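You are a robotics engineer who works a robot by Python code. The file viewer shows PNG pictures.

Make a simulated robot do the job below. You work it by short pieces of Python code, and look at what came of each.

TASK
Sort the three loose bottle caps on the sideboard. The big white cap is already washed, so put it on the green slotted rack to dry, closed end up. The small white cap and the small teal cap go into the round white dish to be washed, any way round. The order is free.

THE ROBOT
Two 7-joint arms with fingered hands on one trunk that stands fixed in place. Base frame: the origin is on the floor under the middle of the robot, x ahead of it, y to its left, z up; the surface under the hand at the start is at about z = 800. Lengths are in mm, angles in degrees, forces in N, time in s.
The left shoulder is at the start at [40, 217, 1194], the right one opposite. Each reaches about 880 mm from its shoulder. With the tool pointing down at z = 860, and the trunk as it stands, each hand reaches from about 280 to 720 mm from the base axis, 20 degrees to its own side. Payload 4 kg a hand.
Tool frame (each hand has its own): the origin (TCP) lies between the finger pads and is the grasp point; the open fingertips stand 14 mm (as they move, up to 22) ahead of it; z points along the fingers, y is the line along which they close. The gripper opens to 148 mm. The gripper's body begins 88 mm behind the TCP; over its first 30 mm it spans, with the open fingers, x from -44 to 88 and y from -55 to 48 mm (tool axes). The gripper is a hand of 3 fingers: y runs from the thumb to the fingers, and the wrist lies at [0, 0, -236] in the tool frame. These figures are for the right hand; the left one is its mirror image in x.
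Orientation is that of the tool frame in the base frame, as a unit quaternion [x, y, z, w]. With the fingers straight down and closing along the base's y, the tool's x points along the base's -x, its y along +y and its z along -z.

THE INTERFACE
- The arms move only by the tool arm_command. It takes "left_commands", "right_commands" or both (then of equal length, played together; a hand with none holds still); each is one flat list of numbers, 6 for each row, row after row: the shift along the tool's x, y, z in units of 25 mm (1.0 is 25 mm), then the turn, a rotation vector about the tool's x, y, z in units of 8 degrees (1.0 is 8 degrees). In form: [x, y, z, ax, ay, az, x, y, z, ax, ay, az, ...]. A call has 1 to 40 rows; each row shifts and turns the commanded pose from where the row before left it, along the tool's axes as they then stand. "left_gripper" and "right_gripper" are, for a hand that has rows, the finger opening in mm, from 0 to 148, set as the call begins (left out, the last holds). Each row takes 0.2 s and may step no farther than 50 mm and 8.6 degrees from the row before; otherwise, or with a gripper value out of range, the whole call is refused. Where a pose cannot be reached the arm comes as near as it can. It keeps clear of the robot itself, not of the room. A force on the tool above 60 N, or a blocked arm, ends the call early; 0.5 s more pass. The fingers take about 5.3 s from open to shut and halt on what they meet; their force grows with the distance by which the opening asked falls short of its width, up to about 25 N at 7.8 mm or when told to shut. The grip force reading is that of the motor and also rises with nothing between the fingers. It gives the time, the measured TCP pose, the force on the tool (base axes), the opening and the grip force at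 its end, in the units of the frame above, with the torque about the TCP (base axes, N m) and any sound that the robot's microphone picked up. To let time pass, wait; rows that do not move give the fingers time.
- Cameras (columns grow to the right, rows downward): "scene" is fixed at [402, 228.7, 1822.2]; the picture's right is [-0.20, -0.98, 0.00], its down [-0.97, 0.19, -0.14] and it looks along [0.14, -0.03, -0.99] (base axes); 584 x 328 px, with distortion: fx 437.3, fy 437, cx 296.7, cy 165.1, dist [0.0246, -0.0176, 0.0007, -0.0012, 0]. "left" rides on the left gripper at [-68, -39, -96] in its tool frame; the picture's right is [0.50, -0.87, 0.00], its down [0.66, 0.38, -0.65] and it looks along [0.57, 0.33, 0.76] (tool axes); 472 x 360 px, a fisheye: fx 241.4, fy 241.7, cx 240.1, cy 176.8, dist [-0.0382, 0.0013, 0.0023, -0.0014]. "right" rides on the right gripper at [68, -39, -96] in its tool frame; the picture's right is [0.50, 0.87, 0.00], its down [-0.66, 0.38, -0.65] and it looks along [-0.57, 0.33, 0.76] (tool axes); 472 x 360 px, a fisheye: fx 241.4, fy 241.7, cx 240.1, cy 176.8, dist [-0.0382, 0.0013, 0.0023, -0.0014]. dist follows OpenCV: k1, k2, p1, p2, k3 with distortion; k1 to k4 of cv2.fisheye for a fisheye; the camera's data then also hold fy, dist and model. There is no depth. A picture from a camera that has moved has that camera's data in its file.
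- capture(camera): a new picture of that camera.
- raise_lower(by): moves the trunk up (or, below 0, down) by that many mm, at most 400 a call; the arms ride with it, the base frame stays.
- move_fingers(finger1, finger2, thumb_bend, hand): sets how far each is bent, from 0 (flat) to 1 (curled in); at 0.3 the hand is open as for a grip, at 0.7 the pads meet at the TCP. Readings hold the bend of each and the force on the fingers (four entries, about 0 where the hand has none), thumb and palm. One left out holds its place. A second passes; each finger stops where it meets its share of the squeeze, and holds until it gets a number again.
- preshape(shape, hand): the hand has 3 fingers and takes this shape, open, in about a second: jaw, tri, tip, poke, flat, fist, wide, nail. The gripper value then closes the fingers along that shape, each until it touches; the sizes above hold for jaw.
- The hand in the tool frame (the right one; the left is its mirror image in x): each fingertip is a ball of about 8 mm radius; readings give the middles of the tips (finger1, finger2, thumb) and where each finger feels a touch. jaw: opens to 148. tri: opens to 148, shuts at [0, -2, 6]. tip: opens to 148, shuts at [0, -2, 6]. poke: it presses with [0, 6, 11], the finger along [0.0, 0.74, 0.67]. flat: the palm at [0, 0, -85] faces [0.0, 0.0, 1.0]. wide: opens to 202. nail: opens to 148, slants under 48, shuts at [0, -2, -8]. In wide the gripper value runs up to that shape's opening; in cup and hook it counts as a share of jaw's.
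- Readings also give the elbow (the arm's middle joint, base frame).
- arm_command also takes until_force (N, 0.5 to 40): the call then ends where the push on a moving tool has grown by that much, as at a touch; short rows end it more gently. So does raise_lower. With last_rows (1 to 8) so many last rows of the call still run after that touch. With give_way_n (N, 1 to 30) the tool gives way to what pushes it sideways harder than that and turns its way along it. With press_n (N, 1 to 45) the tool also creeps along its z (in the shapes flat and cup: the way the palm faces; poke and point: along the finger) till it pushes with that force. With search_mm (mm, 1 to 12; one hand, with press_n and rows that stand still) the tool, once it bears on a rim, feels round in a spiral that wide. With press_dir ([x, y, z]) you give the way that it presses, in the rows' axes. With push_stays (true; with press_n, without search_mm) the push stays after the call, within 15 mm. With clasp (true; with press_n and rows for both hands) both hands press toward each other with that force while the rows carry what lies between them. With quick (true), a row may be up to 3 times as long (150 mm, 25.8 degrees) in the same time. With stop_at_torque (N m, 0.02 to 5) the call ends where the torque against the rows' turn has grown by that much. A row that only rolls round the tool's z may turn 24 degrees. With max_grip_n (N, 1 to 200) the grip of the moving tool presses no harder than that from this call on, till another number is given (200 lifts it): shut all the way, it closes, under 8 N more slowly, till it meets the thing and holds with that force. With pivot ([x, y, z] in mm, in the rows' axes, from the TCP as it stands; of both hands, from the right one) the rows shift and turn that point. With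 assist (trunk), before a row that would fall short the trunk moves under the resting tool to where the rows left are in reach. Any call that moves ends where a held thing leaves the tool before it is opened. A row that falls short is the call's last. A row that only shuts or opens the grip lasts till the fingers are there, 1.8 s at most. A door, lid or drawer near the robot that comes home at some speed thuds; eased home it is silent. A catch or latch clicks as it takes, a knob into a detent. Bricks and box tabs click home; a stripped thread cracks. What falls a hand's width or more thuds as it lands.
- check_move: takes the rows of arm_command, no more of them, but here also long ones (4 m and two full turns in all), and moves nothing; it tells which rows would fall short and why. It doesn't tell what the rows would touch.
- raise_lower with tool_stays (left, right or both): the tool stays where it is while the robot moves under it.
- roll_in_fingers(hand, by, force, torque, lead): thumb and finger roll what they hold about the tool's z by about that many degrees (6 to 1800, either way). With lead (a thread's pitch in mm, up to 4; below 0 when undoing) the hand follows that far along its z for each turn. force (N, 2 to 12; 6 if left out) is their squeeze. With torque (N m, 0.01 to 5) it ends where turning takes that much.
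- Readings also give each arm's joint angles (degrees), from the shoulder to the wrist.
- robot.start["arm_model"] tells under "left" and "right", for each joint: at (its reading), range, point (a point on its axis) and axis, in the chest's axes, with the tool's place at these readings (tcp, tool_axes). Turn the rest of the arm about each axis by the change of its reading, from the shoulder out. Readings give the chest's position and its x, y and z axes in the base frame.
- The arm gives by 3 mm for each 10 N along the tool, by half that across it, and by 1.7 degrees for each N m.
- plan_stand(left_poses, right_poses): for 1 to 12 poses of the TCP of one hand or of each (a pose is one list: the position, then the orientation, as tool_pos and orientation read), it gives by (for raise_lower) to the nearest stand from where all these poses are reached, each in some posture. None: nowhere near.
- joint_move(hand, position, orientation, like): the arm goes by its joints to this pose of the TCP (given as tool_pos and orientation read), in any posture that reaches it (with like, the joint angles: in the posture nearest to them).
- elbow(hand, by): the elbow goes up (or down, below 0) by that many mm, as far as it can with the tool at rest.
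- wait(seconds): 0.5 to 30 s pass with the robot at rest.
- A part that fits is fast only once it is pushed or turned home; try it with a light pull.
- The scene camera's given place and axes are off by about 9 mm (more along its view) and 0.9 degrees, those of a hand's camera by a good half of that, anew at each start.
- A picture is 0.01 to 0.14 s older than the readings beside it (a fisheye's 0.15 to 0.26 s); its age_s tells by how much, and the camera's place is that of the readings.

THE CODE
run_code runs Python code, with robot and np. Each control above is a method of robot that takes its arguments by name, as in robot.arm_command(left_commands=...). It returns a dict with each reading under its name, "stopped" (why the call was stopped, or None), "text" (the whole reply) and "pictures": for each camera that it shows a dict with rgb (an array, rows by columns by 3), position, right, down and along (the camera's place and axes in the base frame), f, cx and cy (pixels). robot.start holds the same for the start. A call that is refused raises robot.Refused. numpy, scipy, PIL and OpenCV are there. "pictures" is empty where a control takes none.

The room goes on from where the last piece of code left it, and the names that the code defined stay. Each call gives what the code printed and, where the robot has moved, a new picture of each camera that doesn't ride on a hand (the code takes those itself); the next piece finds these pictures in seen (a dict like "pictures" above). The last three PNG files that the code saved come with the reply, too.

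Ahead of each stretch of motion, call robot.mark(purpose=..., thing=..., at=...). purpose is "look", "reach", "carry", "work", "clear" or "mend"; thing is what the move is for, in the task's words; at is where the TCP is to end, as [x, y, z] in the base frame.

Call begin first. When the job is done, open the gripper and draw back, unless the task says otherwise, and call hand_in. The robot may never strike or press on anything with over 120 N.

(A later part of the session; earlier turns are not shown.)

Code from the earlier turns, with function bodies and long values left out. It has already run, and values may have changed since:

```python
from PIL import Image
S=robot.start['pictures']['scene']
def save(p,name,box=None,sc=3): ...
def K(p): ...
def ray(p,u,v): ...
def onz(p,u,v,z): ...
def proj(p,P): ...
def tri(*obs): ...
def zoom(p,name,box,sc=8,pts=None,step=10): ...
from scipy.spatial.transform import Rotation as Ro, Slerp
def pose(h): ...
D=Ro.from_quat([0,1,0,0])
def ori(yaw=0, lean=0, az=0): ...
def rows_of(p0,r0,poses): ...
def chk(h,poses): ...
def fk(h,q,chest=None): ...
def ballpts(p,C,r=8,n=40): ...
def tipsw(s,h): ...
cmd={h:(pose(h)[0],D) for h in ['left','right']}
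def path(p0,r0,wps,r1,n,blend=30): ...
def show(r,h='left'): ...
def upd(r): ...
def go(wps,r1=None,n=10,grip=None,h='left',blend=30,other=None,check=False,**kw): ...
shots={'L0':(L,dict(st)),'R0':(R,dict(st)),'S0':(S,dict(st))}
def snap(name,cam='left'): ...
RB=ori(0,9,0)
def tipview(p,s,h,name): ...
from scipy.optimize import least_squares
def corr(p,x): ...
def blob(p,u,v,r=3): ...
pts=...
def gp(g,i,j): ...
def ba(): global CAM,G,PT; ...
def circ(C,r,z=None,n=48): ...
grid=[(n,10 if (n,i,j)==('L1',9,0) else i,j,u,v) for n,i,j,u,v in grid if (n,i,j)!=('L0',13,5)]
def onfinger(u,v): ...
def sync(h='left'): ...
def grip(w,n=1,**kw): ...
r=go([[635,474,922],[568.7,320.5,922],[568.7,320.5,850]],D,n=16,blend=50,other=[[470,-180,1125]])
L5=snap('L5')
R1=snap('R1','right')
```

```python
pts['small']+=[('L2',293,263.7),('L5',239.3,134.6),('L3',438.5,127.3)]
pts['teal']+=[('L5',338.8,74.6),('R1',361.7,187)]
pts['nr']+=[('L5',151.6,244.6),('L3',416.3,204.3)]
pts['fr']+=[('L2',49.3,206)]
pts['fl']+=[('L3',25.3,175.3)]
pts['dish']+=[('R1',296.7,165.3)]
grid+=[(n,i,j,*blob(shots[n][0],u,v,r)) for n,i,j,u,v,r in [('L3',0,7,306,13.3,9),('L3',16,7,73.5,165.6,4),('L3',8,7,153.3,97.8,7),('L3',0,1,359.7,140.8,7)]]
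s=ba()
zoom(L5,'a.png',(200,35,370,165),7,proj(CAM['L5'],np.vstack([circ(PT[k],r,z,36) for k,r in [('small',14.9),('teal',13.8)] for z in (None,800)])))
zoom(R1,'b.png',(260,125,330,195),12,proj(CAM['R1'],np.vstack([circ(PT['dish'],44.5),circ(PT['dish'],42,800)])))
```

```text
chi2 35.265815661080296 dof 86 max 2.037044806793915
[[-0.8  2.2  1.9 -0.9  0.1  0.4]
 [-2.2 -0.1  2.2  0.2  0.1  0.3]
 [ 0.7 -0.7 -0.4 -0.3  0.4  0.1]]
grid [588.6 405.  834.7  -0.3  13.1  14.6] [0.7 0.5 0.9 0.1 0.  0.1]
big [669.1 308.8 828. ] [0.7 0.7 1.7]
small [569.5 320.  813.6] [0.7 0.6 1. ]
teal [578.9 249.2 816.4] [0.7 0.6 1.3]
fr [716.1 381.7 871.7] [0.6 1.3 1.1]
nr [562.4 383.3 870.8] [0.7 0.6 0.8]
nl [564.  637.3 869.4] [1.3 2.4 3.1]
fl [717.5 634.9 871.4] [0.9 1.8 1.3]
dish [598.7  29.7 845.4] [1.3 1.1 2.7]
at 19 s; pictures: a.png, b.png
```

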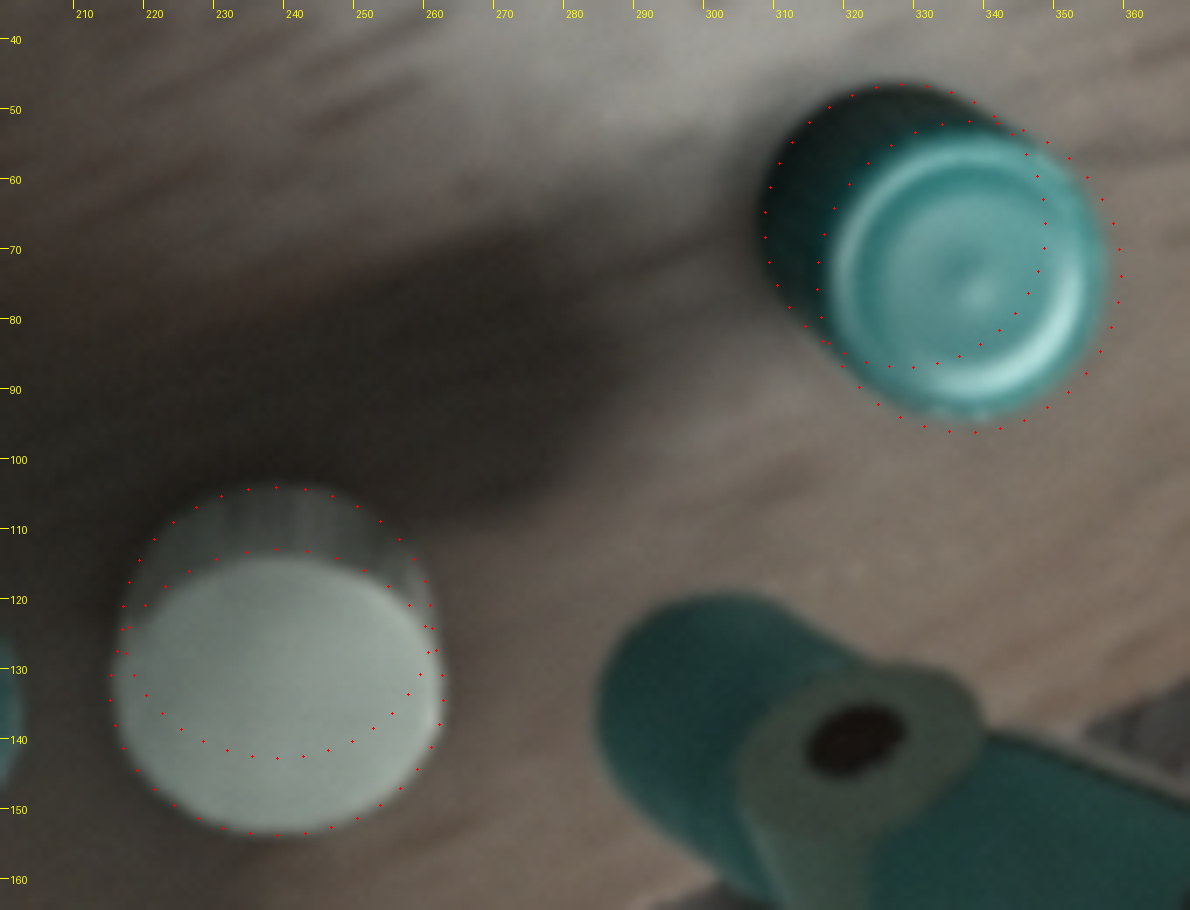

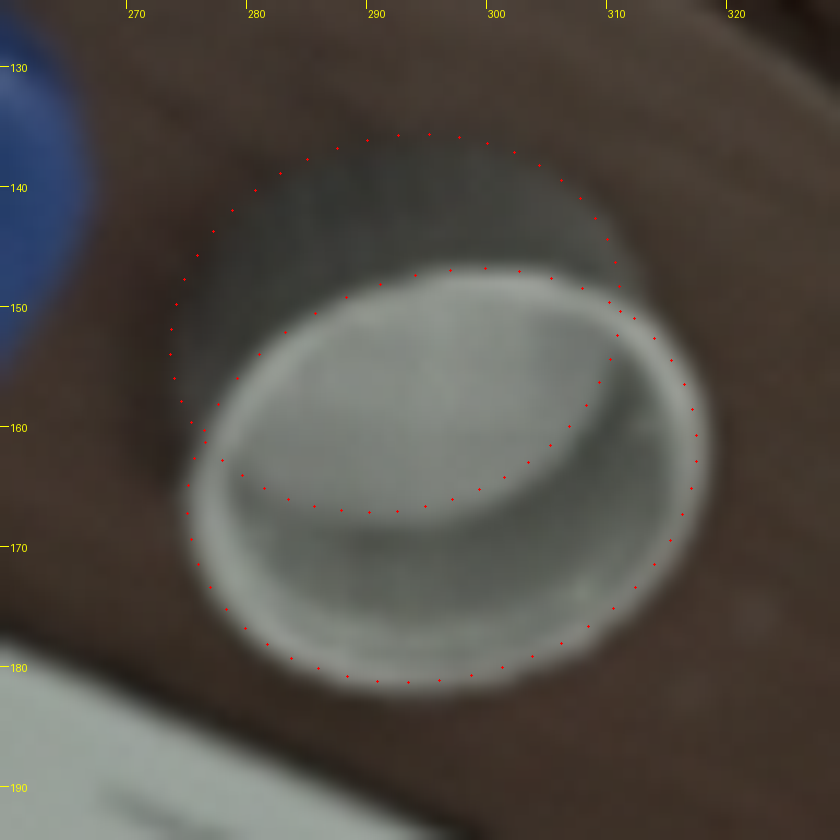

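```python
sync()
T=[569.4,320,815.8]
robot.mark(purpose='reach',thing='small white cap',at=T)
r=go([T],n=5,grip=44)
if r and not r['stopped'] and np.linalg.norm(pose('left')[0]-T)<2.5 and np.linalg.norm(r['left_ft_force'])<4:
    r=grip(18,max_grip_n=8); print(r.get('left_touch'),r.get('left_mean force'))
L6=snap('L6')
```

```text
t 20.5 stopped None
  tool_pos [569.0, 321.4, 815.3]
  orientation [-0.001, 1.0, 0.001, 0.0]
  ft_force [0.3, -0.6, 0.6]
  grip_width 42.9
  grasp_force 0.0
  finger forces [0.0, 0.9, 0.0, 0.0, 0.0, 0.0]
  fingertips [[-25.6, 14.9, 6.6], [25.9, 15.4, 5.0], [0.1, -30.3, 6.3]]
  joint angles [67.3, 41.5, -75.2, 73.9, -138.0, 102.0, -90.6]
  elbow [311.6, 435.9, 1085.7]
t 21.4 stopped None
  tool_pos [569.1, 321.2, 814.8]
  orientation [-0.001, 1.0, 0.001, 0.0]
  ft_force [-0.5, -0.3, 0.1]
  grip_width 25.6
  grasp_force 8.3
  finger forces [6.8, 7.1, 0.1, 0.1, 6.5, 0.0]
  fingertips [[-18.1, 10.0, 5.1], [18.3, 9.8, 5.3], [1.4, -18.8, 5.7]]
  joint angles [67.2, 41.5, -75.2, 73.9, -138.0, 101.9, -90.5]
  elbow [311.6, 435.9, 1085.7]
[[-12.7, 8.0, 5.1], [13.0, 7.6, 4.6], [-0.5, -12.5, 5.5]] [-0.43, 0.07, 0.84]
at 21 s; pictures: scene, L6.png
```

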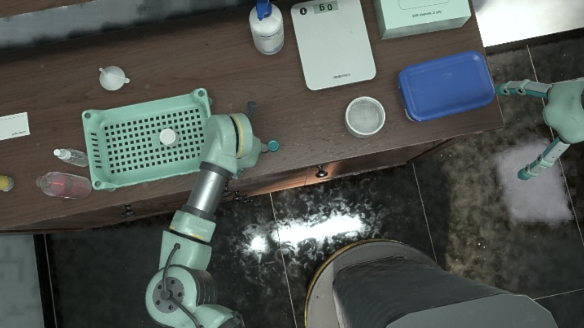

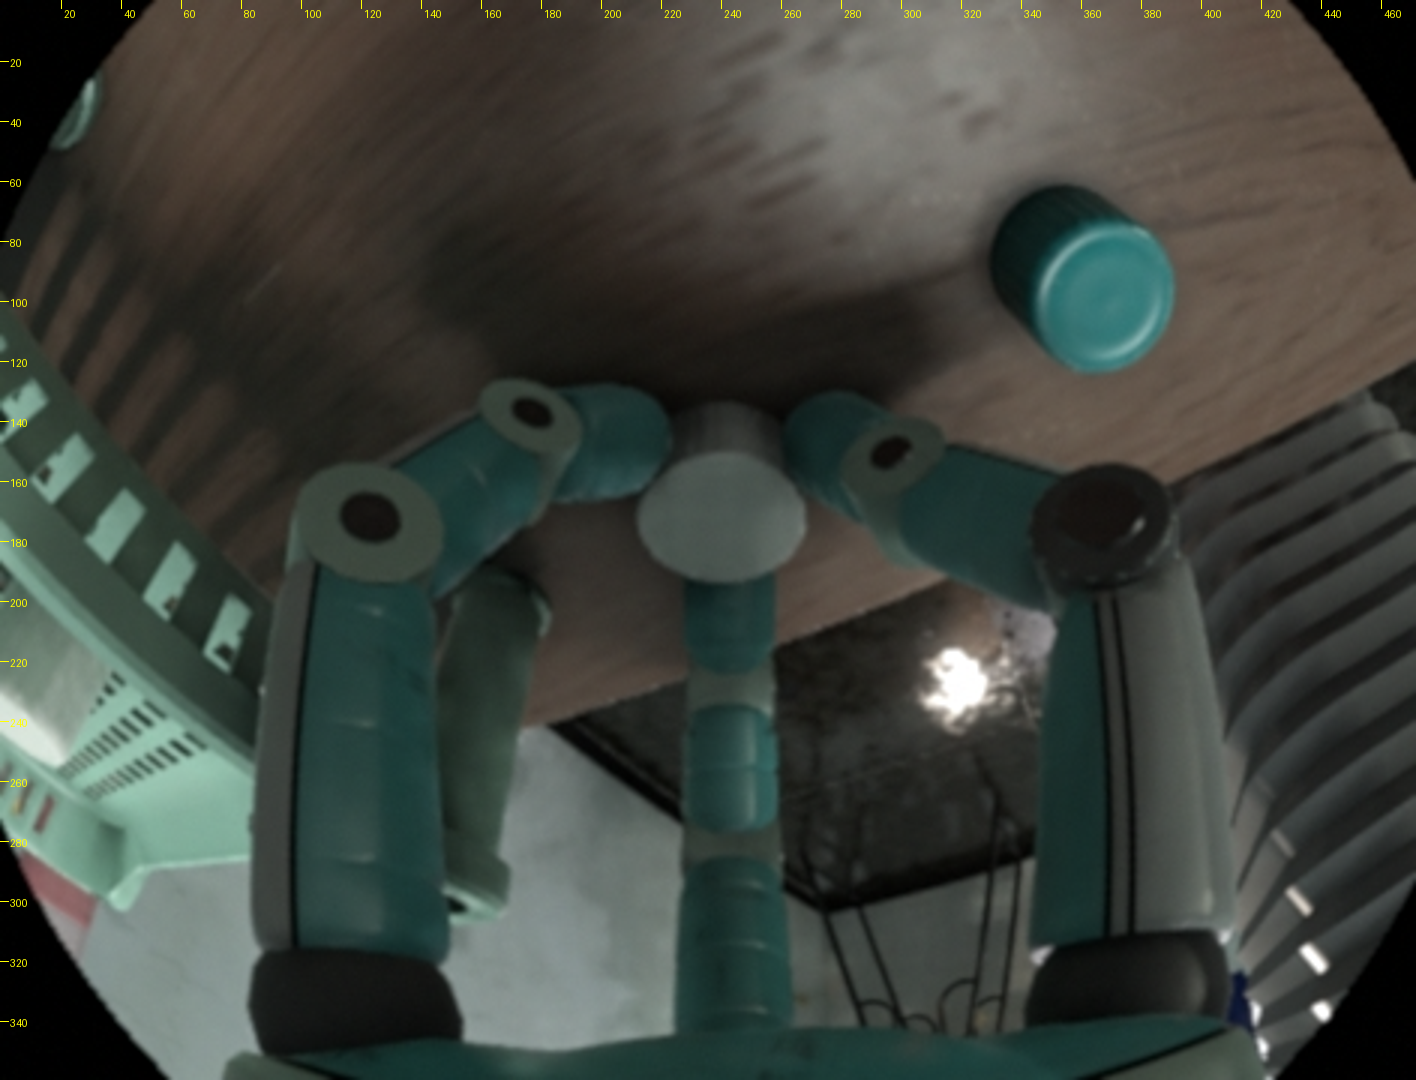

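```python
sync()
robot.mark(purpose='carry',thing='small white cap',at=[599,43,845])
r=go([[569,320,885],[598.7,44,895],[598.7,44,872]],n=16,blend=45)
L7=snap('L7')
```

```text
t 25.9 stopped None
  tool_pos [600.3, 44.4, 872.0]
  orientation [-0.001, 1.0, 0.001, 0.0]
  ft_force [0.1, 0.6, 0.7]
  grip_width 24.4
  grasp_force 7.7
  finger forces [7.3, 6.7, 0.1, 0.0, 6.5, 0.1]
  fingertips [[-16.9, 9.9, 5.8], [17.9, 10.2, 6.7], [1.4, -18.8, 5.7]]
  joint angles [77.2, 8.8, -80.5, 61.0, -140.5, 109.8, -74.1]
  elbow [396.7, 246.1, 1118.8]
at 26 s; pictures: scene, L7.png
```

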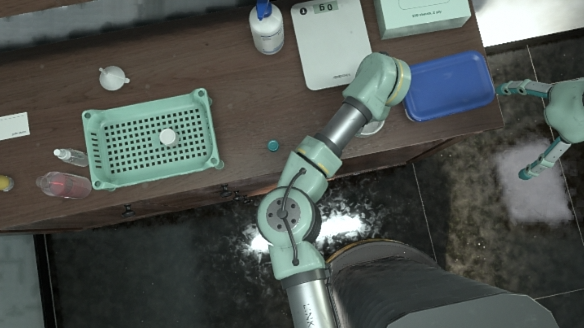

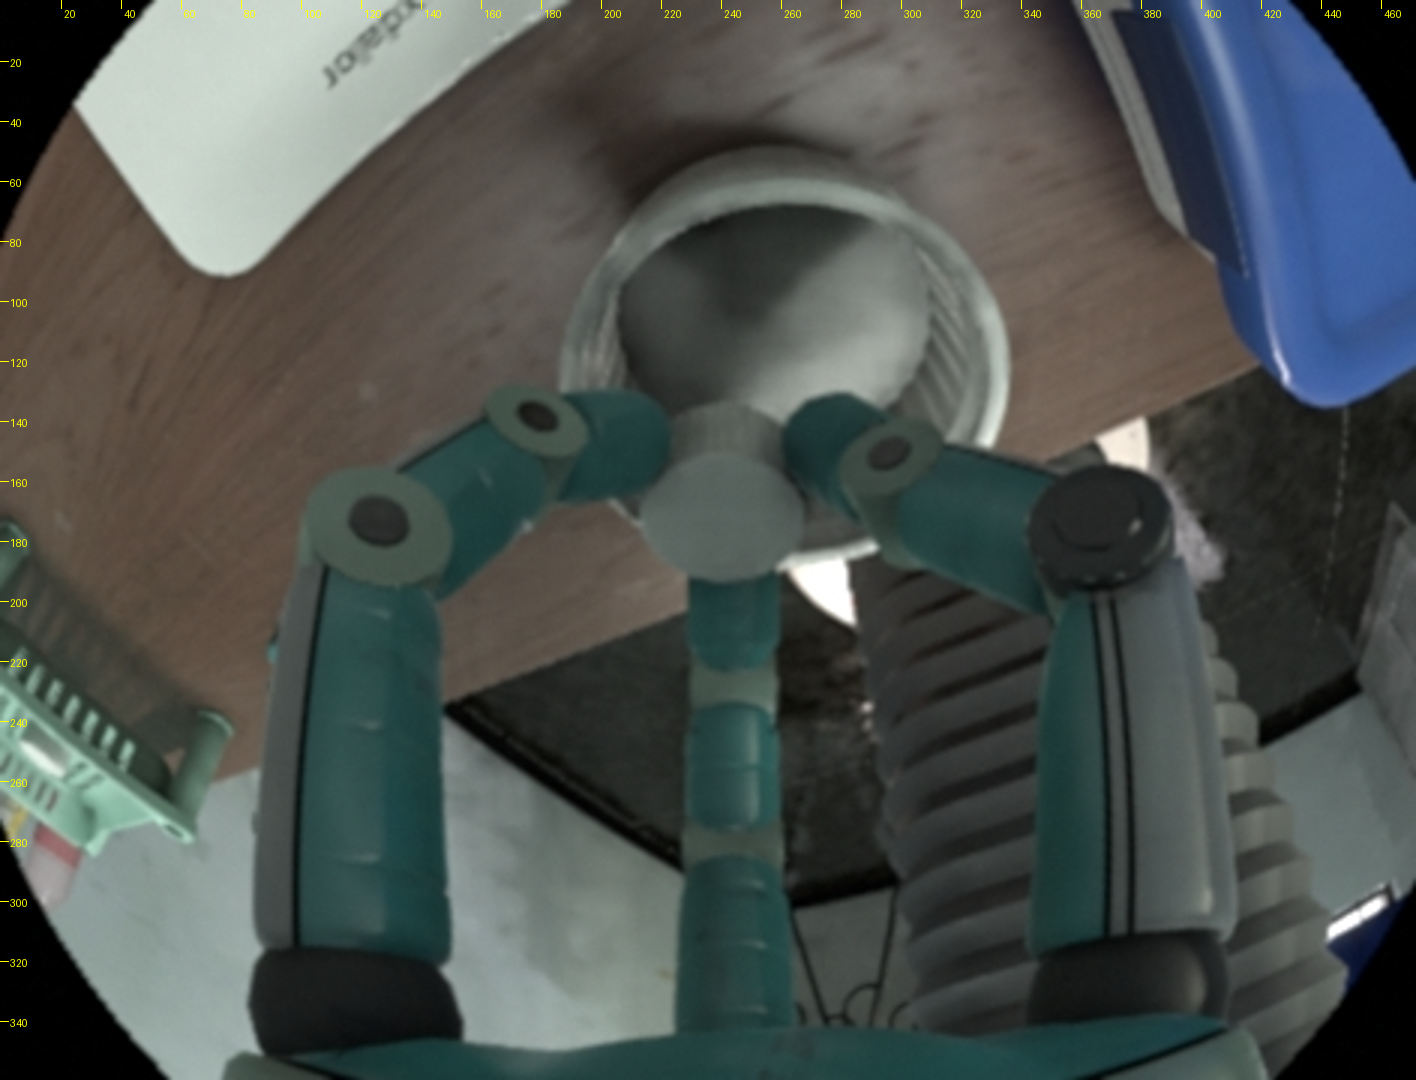

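```python
pts['nr']+=[('L7',57.7,276.3)]
pts['teal']+=[('L6',368,99)]
s=ba(); XL=s.x[6:12]; XR=s.x[12:18]
c=CAM['L7']
def fitc(c,uv,z):
    P=np.array([onz(c,u,v,z) for u,v in uv])[:,:2]
    f=least_squares(lambda x:np.linalg.norm(P-x[:2],axis=1)-x[2],[*P.mean(0),40]); return f.x,abs(f.fun).max().round(1)
outer=[(186,126),(190,105),(205,80),(232,62),(262,57),(293,64),(320,84),(334,108),(336,125),(331,148),(291,183),(266,187),(203,168)]
for z in (840,843,846,849): print(z,fitc(c,outer,z))
fl=[(205,105),(208,120),(305,90),(309,105),(305,122),(295,133)]
for z in (803,806,809,812): print(z,fitc(c,fl,z))
print('inner',[np.linalg.norm((onz(c,u,v,845)-PT['dish'])[:2]) for u,v in [(262,67),(329,122),(193,122)]])
s1=shots['L7'][1];Rt=Ro.from_quat(s1['left_orientation'])
def onfinger(u,v,off=0):
    o,d=ray(c,u,v);o=Rt.inv().apply(o-s1['left_tool_pos']);d=Rt.inv().apply(d)
    e=np.array([-.866,.5,0]);nn=np.array([.5,.866,0]);X=o-d*(o@nn+off)/(d@nn);return float(round(X@e,1)),float(round(X[2],1))
print('distal',[onfinger(u,v,9.3) for u,v in [(178.5,139.5),(161,136),(196,143),(175,128),(182,151)]])
print('knuckle',[onfinger(u,v,9.3) for u,v in [(126,175),(101,175),(150,175)]])
zoom(L7,'a.png',(150,40,350,210),6,proj(c,np.vstack([circ(PT['dish'],46),circ(PT['dish'],41)])))
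```

```text
chi2 37.288734171609065 dof 90 max 2.058930665647814
[[-0.7  2.2  1.6 -0.9  0.1  0.4]
 [-2.  -0.2  2.2  0.2  0.   0.3]
 [ 0.7 -0.7 -0.4 -0.3  0.4  0.1]]
grid [588.6 405.1 834.8  -0.3  13.1  14.6] [0.6 0.5 0.9 0.1 0.  0.1]
big [669.1 309.  827.9] [0.7 0.7 1.7]
small [569.5 320.2 813.5] [0.7 0.5 1. ]
teal [578.9 249.4 816. ] [0.7 0.6 1.2]
fr [716.1 381.9 871.7] [0.6 1.3 1.1]
nr [562.4 383.5 870.7] [0.6 0.6 0.8]
nl [564.  637.5 869.7] [1.3 2.4 3.1]
fl [717.6 635.1 871.7] [0.8 1.7 1.3]
dish [598.7  29.8 845.3] [1.3 1.  2.7]
840 (array([597.4,  31.6,  46.4]), np.float64(1.4))
843 (array([599. ,  31. ,  45.3]), np.float64(1.4))
846 (array([600.7,  30.4,  44.2]), np.float64(1.4))
849 (array([602.4,  29.8,  43.1]), np.float64(1.3))
803 (array([597.9,  32.3,  38.3]), np.float64(0.9))
806 (array([599.1,  31.9,  37.6]), np.float64(0.9))
809 (array([600.4,  31.4,  36.9]), np.float64(0.9))
812 (array([601.7,  30.9,  36.2]), np.float64(0.8))
inner [np.float64(40.21861094300248), np.float64(38.956111885740434), np.float64(41.9410742425267)]
distal [(35.7, -10.8), (42.9, -13.5), (28.0, -7.9), (39.0, -3.8), (32.7, -17.1)]
knuckle [(47.9, -40.6), (55.1, -44.9), (40.6, -36.3)]
at 26 s; pictures: a.png
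```

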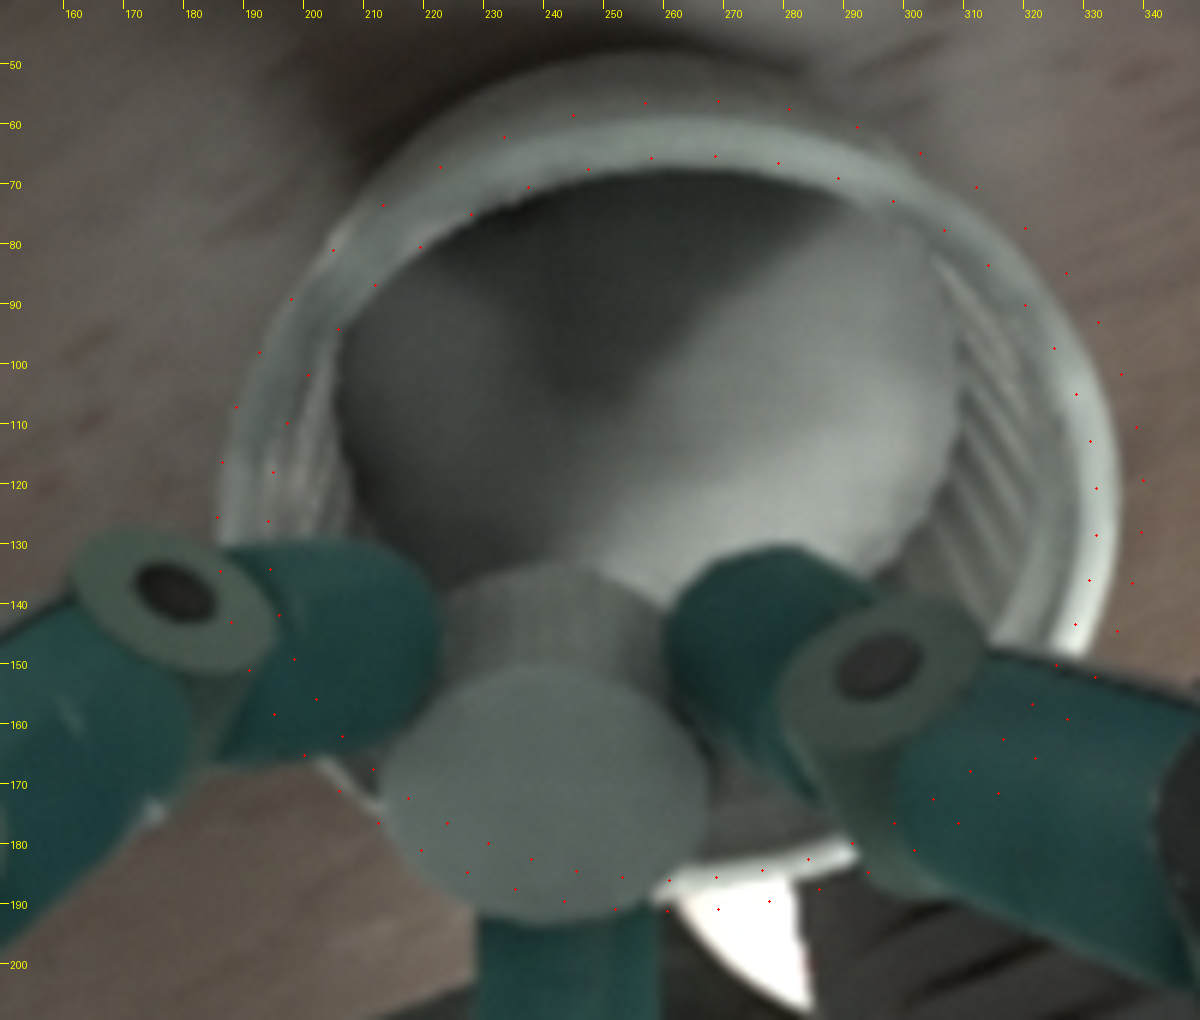

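```python
sync()
T=[599,44,855]
robot.mark(purpose='carry',thing='small white cap',at=T)
r=go([T],n=4,until_force=3)
robot.mark(purpose='clear',thing='small white cap',at=T)
r=grip(35)
L8=snap('L8')
```

```text
t 27.2 stopped None
  tool_pos [600.5, 43.0, 855.9]
  orientation [-0.001, 1.0, 0.001, 0.0]
  ft_force [0.3, -0.6, 0.2]
  grip_width 25.2
  grasp_force 7.6
  finger forces [7.5, 7.4, 0.0, 0.1, 6.6, 0.1]
  fingertips [[-17.8, 9.7, 5.4], [18.0, 10.1, 6.5], [1.4, -18.8, 5.7]]
  joint angles [75.6, 8.4, -80.7, 60.3, -140.8, 108.0, -73.5]
  elbow [394.5, 237.7, 1107.6]
t 28.6 stopped None
  tool_pos [600.4, 42.6, 856.0]
  orientation [-0.001, 1.0, 0.001, 0.001]
  ft_force [0.5, -0.8, -0.1]
  grip_width 33.1
  grasp_force 0.1
  finger forces [0.1, 0.7, 0.0, 0.0, 0.0, 0.1]
  fingertips [[-21.3, 12.8, 4.8], [22.7, 11.7, 5.0], [-0.3, -24.0, 6.0]]
  joint angles [75.6, 8.4, -80.6, 60.3, -140.8, 108.0, -73.5]
  elbow [394.5, 237.7, 1107.6]
at 29 s; pictures: scene, L8.png
```

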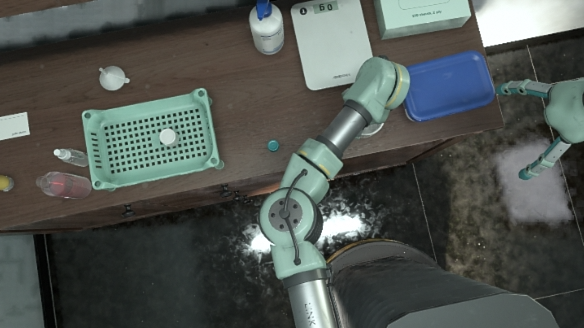

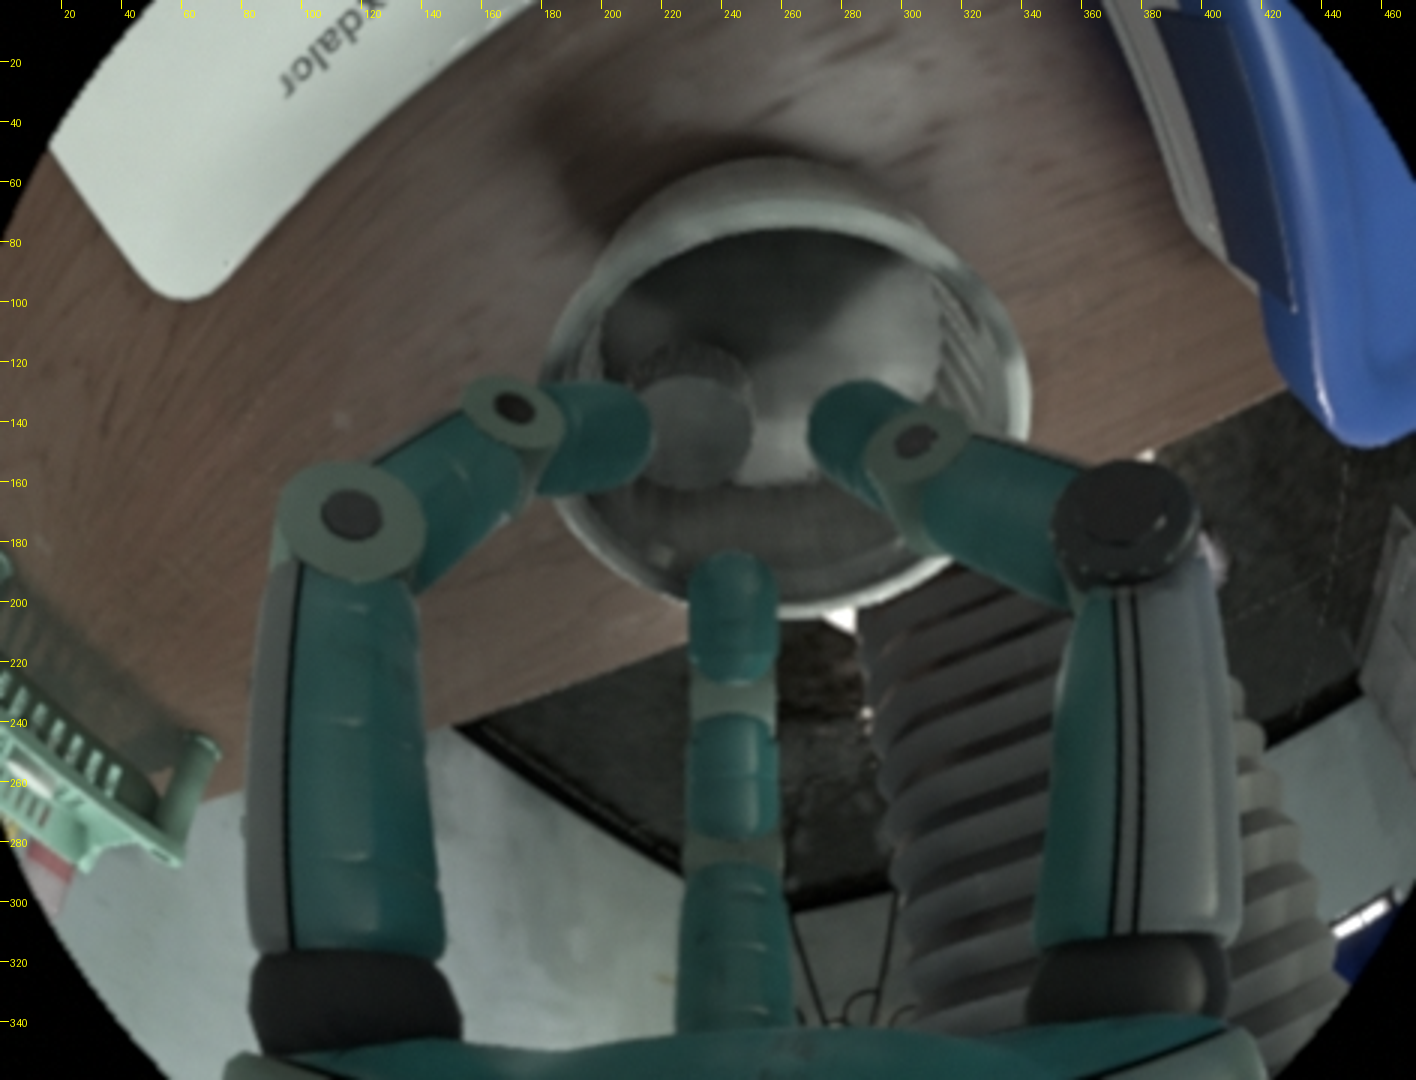

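```python
print('white in dish',onz(corr(L8,XL),229,143.5,819))
sync()
T=[578.9,249.4,817]
robot.mark(purpose='reach',thing='small teal cap',at=T)
r=go([[600,43,885],[579.5,249.4,880],[579.5,249.4,817.5]],n=16,blend=40,grip=46)
L9=snap('L9')
print('teal seen',proj(corr(L9,XL),PT['teal']))
if r and not r['stopped'] and np.linalg.norm(pose('left')[0]-T)<2.5 and np.linalg.norm(r['left_ft_force'])<4:
    r=grip(16,max_grip_n=8); print(r.get('left_touch'),r.get('left_mean force'))
    L10=snap('L10')
```

```text
white in dish [596.4  52.4 819. ]
t 33.0 stopped None
  tool_pos [578.1, 251.6, 816.8]
  orientation [-0.001, 1.0, 0.001, 0.001]
  ft_force [0.4, -0.3, 0.1]
  grip_width 44.8
  grasp_force 0.0
  finger forces [0.1, 0.0, 0.1, 0.0, 0.0, 0.0]
  fingertips [[-27.0, 16.4, 5.8], [27.3, 15.3, 6.2], [0.1, -31.3, 5.7]]
  joint angles [69.7, 34.7, -78.8, 74.3, -137.9, 102.2, -83.0]
  elbow [340.5, 400.2, 1089.1]
teal seen [[247.  166.2]]
t 34.2 stopped None
  tool_pos [578.1, 251.3, 816.9]
  orientation [-0.001, 1.0, 0.001, 0.001]
  ft_force [0.1, -0.4, -0.1]
  grip_width 24.1
  grasp_force 7.6
  finger forces [7.1, 6.2, 0.1, 0.0, 6.8, 0.1]
  fingertips [[-17.3, 10.3, 6.5], [16.5, 9.6, 6.0], [-0.5, -18.2, 5.1]]
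  joint angles [69.7, 34.7, -78.8, 74.3, -137.9, 102.2, -83.0]
  elbow [340.5, 400.2, 1089.1]
[[-12.3, 6.9, 5.8], [11.2, 7.3, 6.0], [-0.7, -13.3, 5.5]] [-0.01, 0.13, 0.13]
at 34 s; pictures: scene, L9.png, L10.png
```

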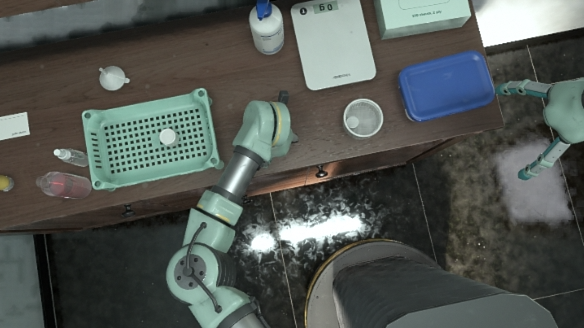

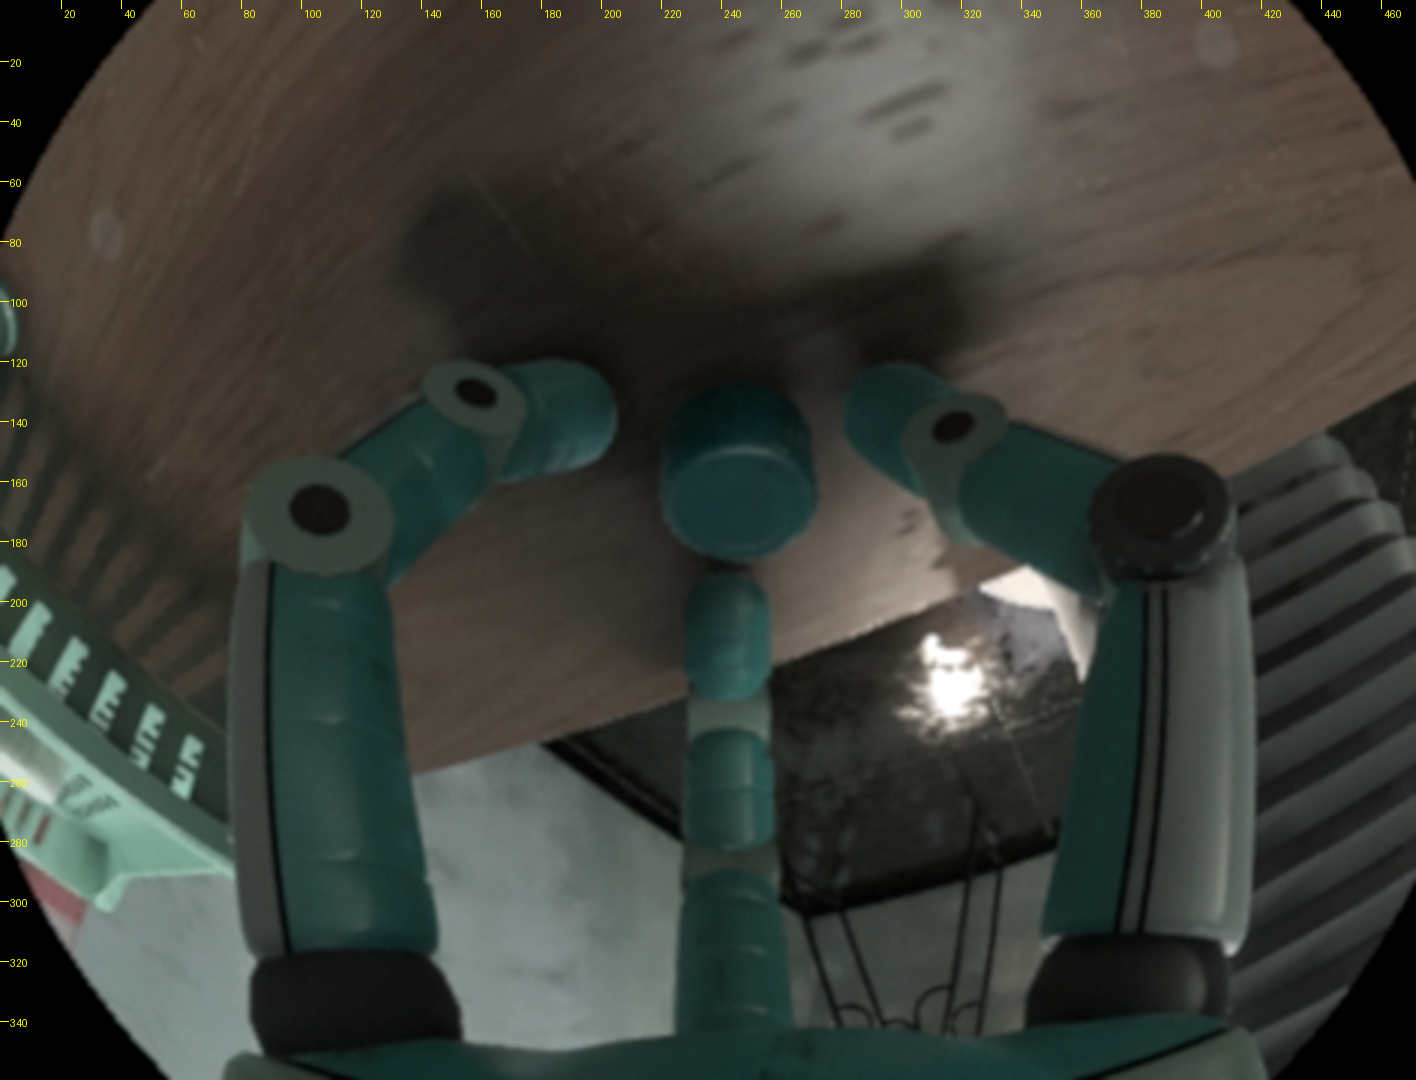

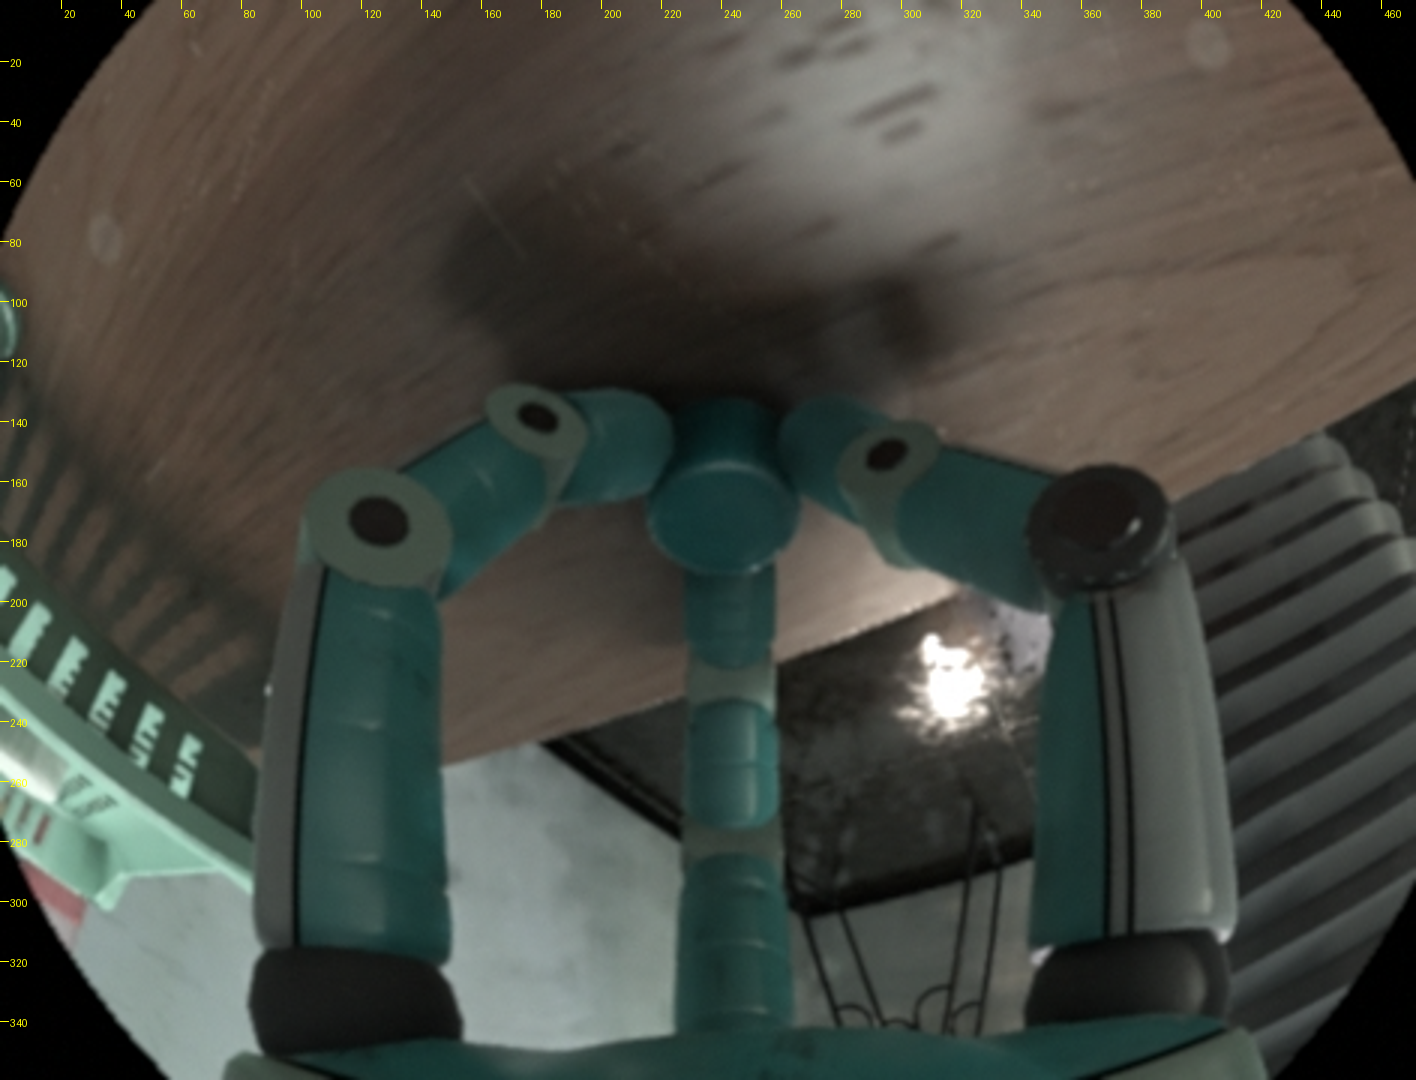

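```python
S1=seen['scene']; R2=robot.capture(camera='right')['pictures']['right']
ims=[]
for p in (S,S1):
    zoom(p,'/tmp/t.bmp',(335,85,395,145),10,proj(CAM['S0'],circ(PT['dish'],45))); ims.append(np.array(Image.open('/tmp/t.bmp')))
Image.fromarray(np.hstack(ims)).save('a.png')
ims=[]
for p in (R1,R2):
    zoom(p,'/tmp/t.bmp',(266,130,326,190),10,proj(corr(p,XR),circ(PT['dish'],45))); ims.append(np.array(Image.open('/tmp/t.bmp')))
Image.fromarray(np.hstack(ims)).save('b.png')
zoom(L8,'c.png',(150,40,360,220),6,proj(corr(L8,XL),circ([599,31,843],45.3)))
```

```text
at 34 s; pictures: a.png, b.png, c.png
```

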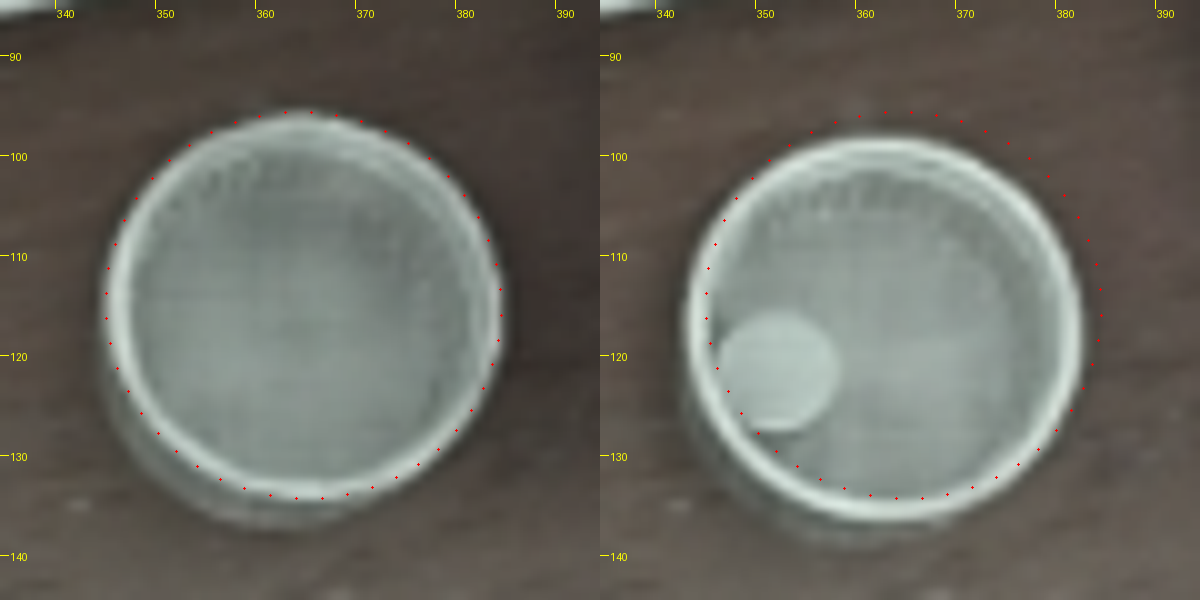

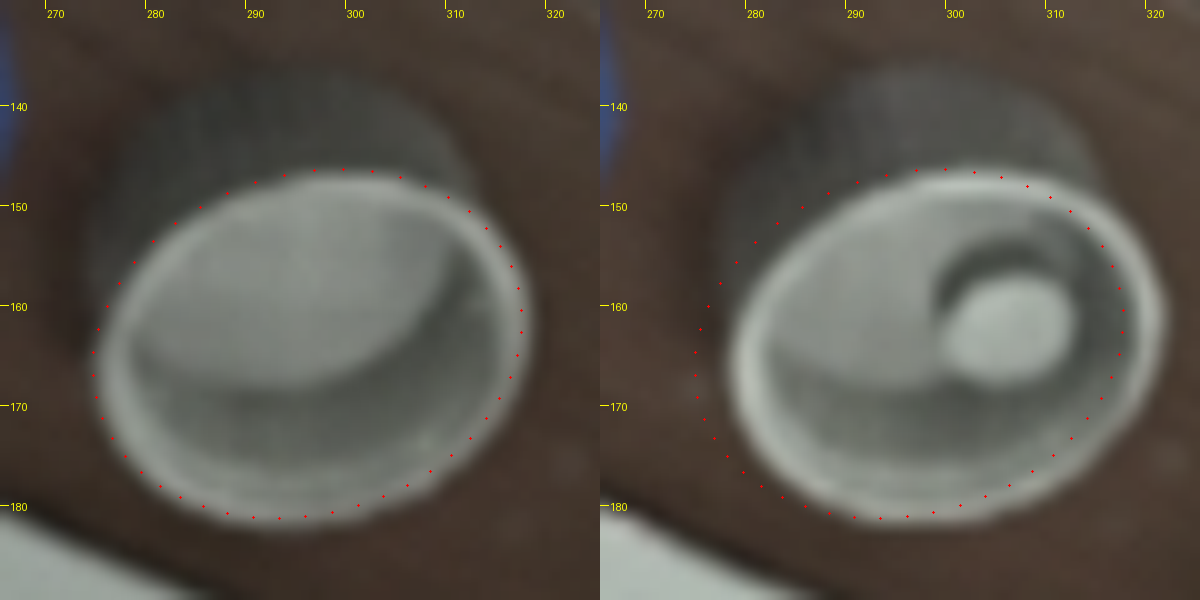

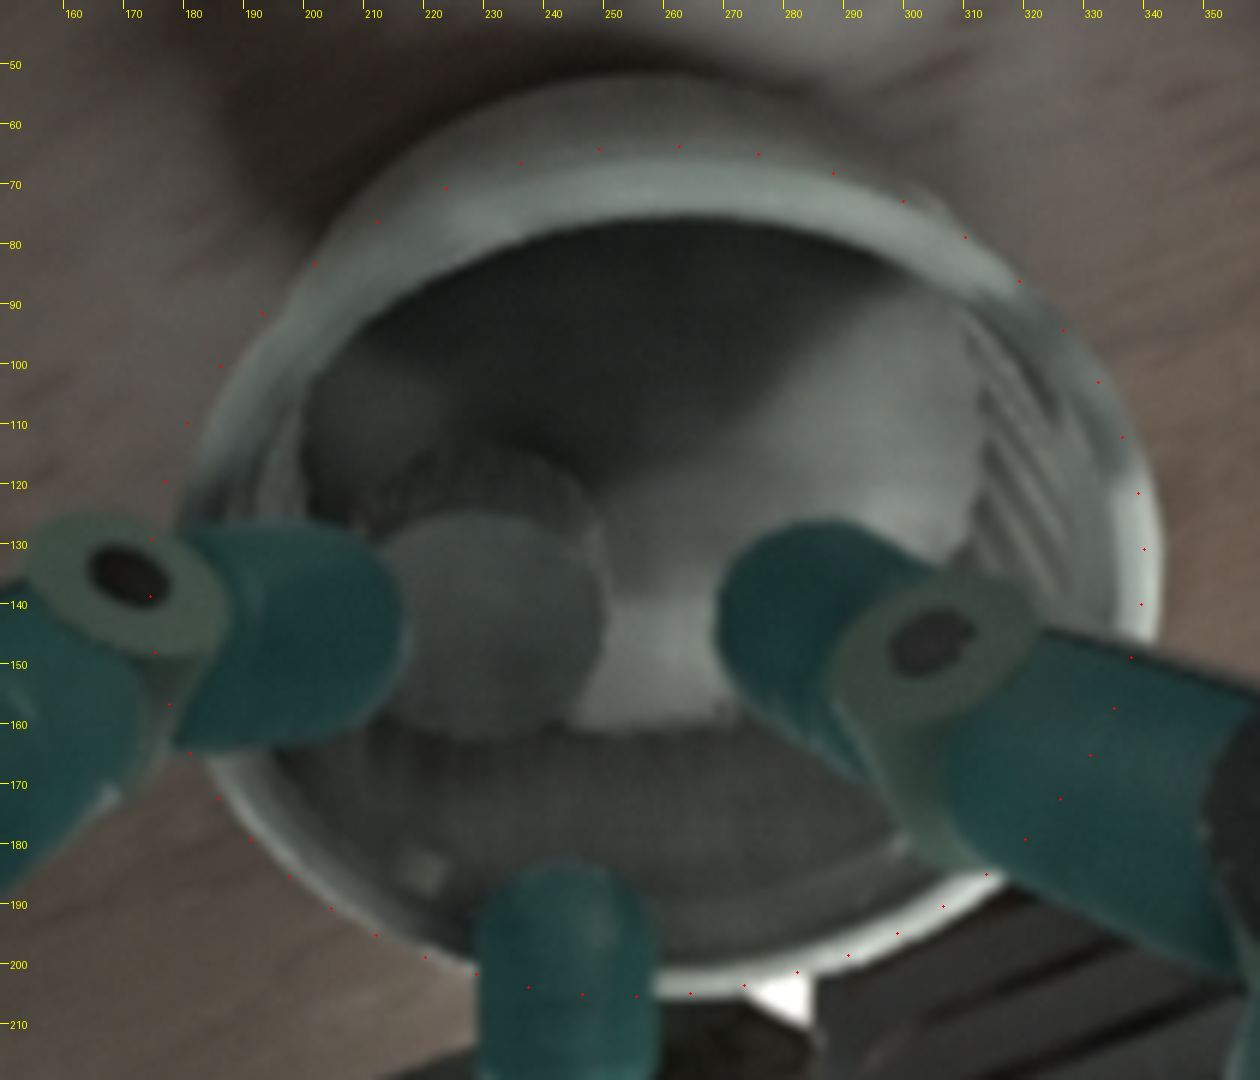

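```python
dc=tri((CAM['S0'],362.7,117.3),(corr(R2,XR),300,165))[0]; wc=onz(CAM['S0'],352.3,121.6,819); print(dc,wc)
T=[float(dc[0]+4.5),float(dc[1]-11),856.]
sync()
robot.mark(purpose='carry',thing='small teal cap',at=T)
r=go([[578,251,888],[T[0]-1,T[1],892],[T[0]-1,T[1],866]],ori(-30),n=14,blend=40)
if r and not r['stopped']:
    sync(); r=go([T],n=3,until_force=3)
L11=snap('L11')
```

```text
[594.7  35.7 845.8] [594.5  56.6 819. ]
t 38.5 stopped None
  tool_pos [598.1, 23.3, 867.3]
  orientation [0.259, 0.966, 0.001, 0.0]
  ft_force [0.1, 0.6, -0.7]
  grip_width 24.7
  grasp_force 8.0
  finger forces [7.9, 6.5, 0.0, 0.1, 6.7, 0.0]
  fingertips [[-18.2, 10.0, 6.0], [15.8, 10.2, 5.5], [-0.5, -18.2, 5.1]]
  joint angles [79.2, 6.1, -86.1, 58.6, -133.9, 104.8, -100.6]
  elbow [399.9, 225.3, 1129.4]
t 39.5 stopped None
  tool_pos [598.2, 24.5, 854.4]
  orientation [0.259, 0.966, 0.001, 0.0]
  ft_force [-0.8, 0.1, -0.7]
  grip_width 24.2
  grasp_force 7.7
  finger forces [6.8, 6.1, 0.0, 0.1, 6.5, 0.1]
  fingertips [[-16.8, 9.7, 6.5], [17.4, 8.7, 4.8], [-0.5, -18.2, 5.1]]
  joint angles [78.2, 5.9, -86.2, 57.6, -134.0, 103.6, -100.6]
  elbow [399.4, 222.1, 1120.4]
at 40 s; pictures: scene, L11.png
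```

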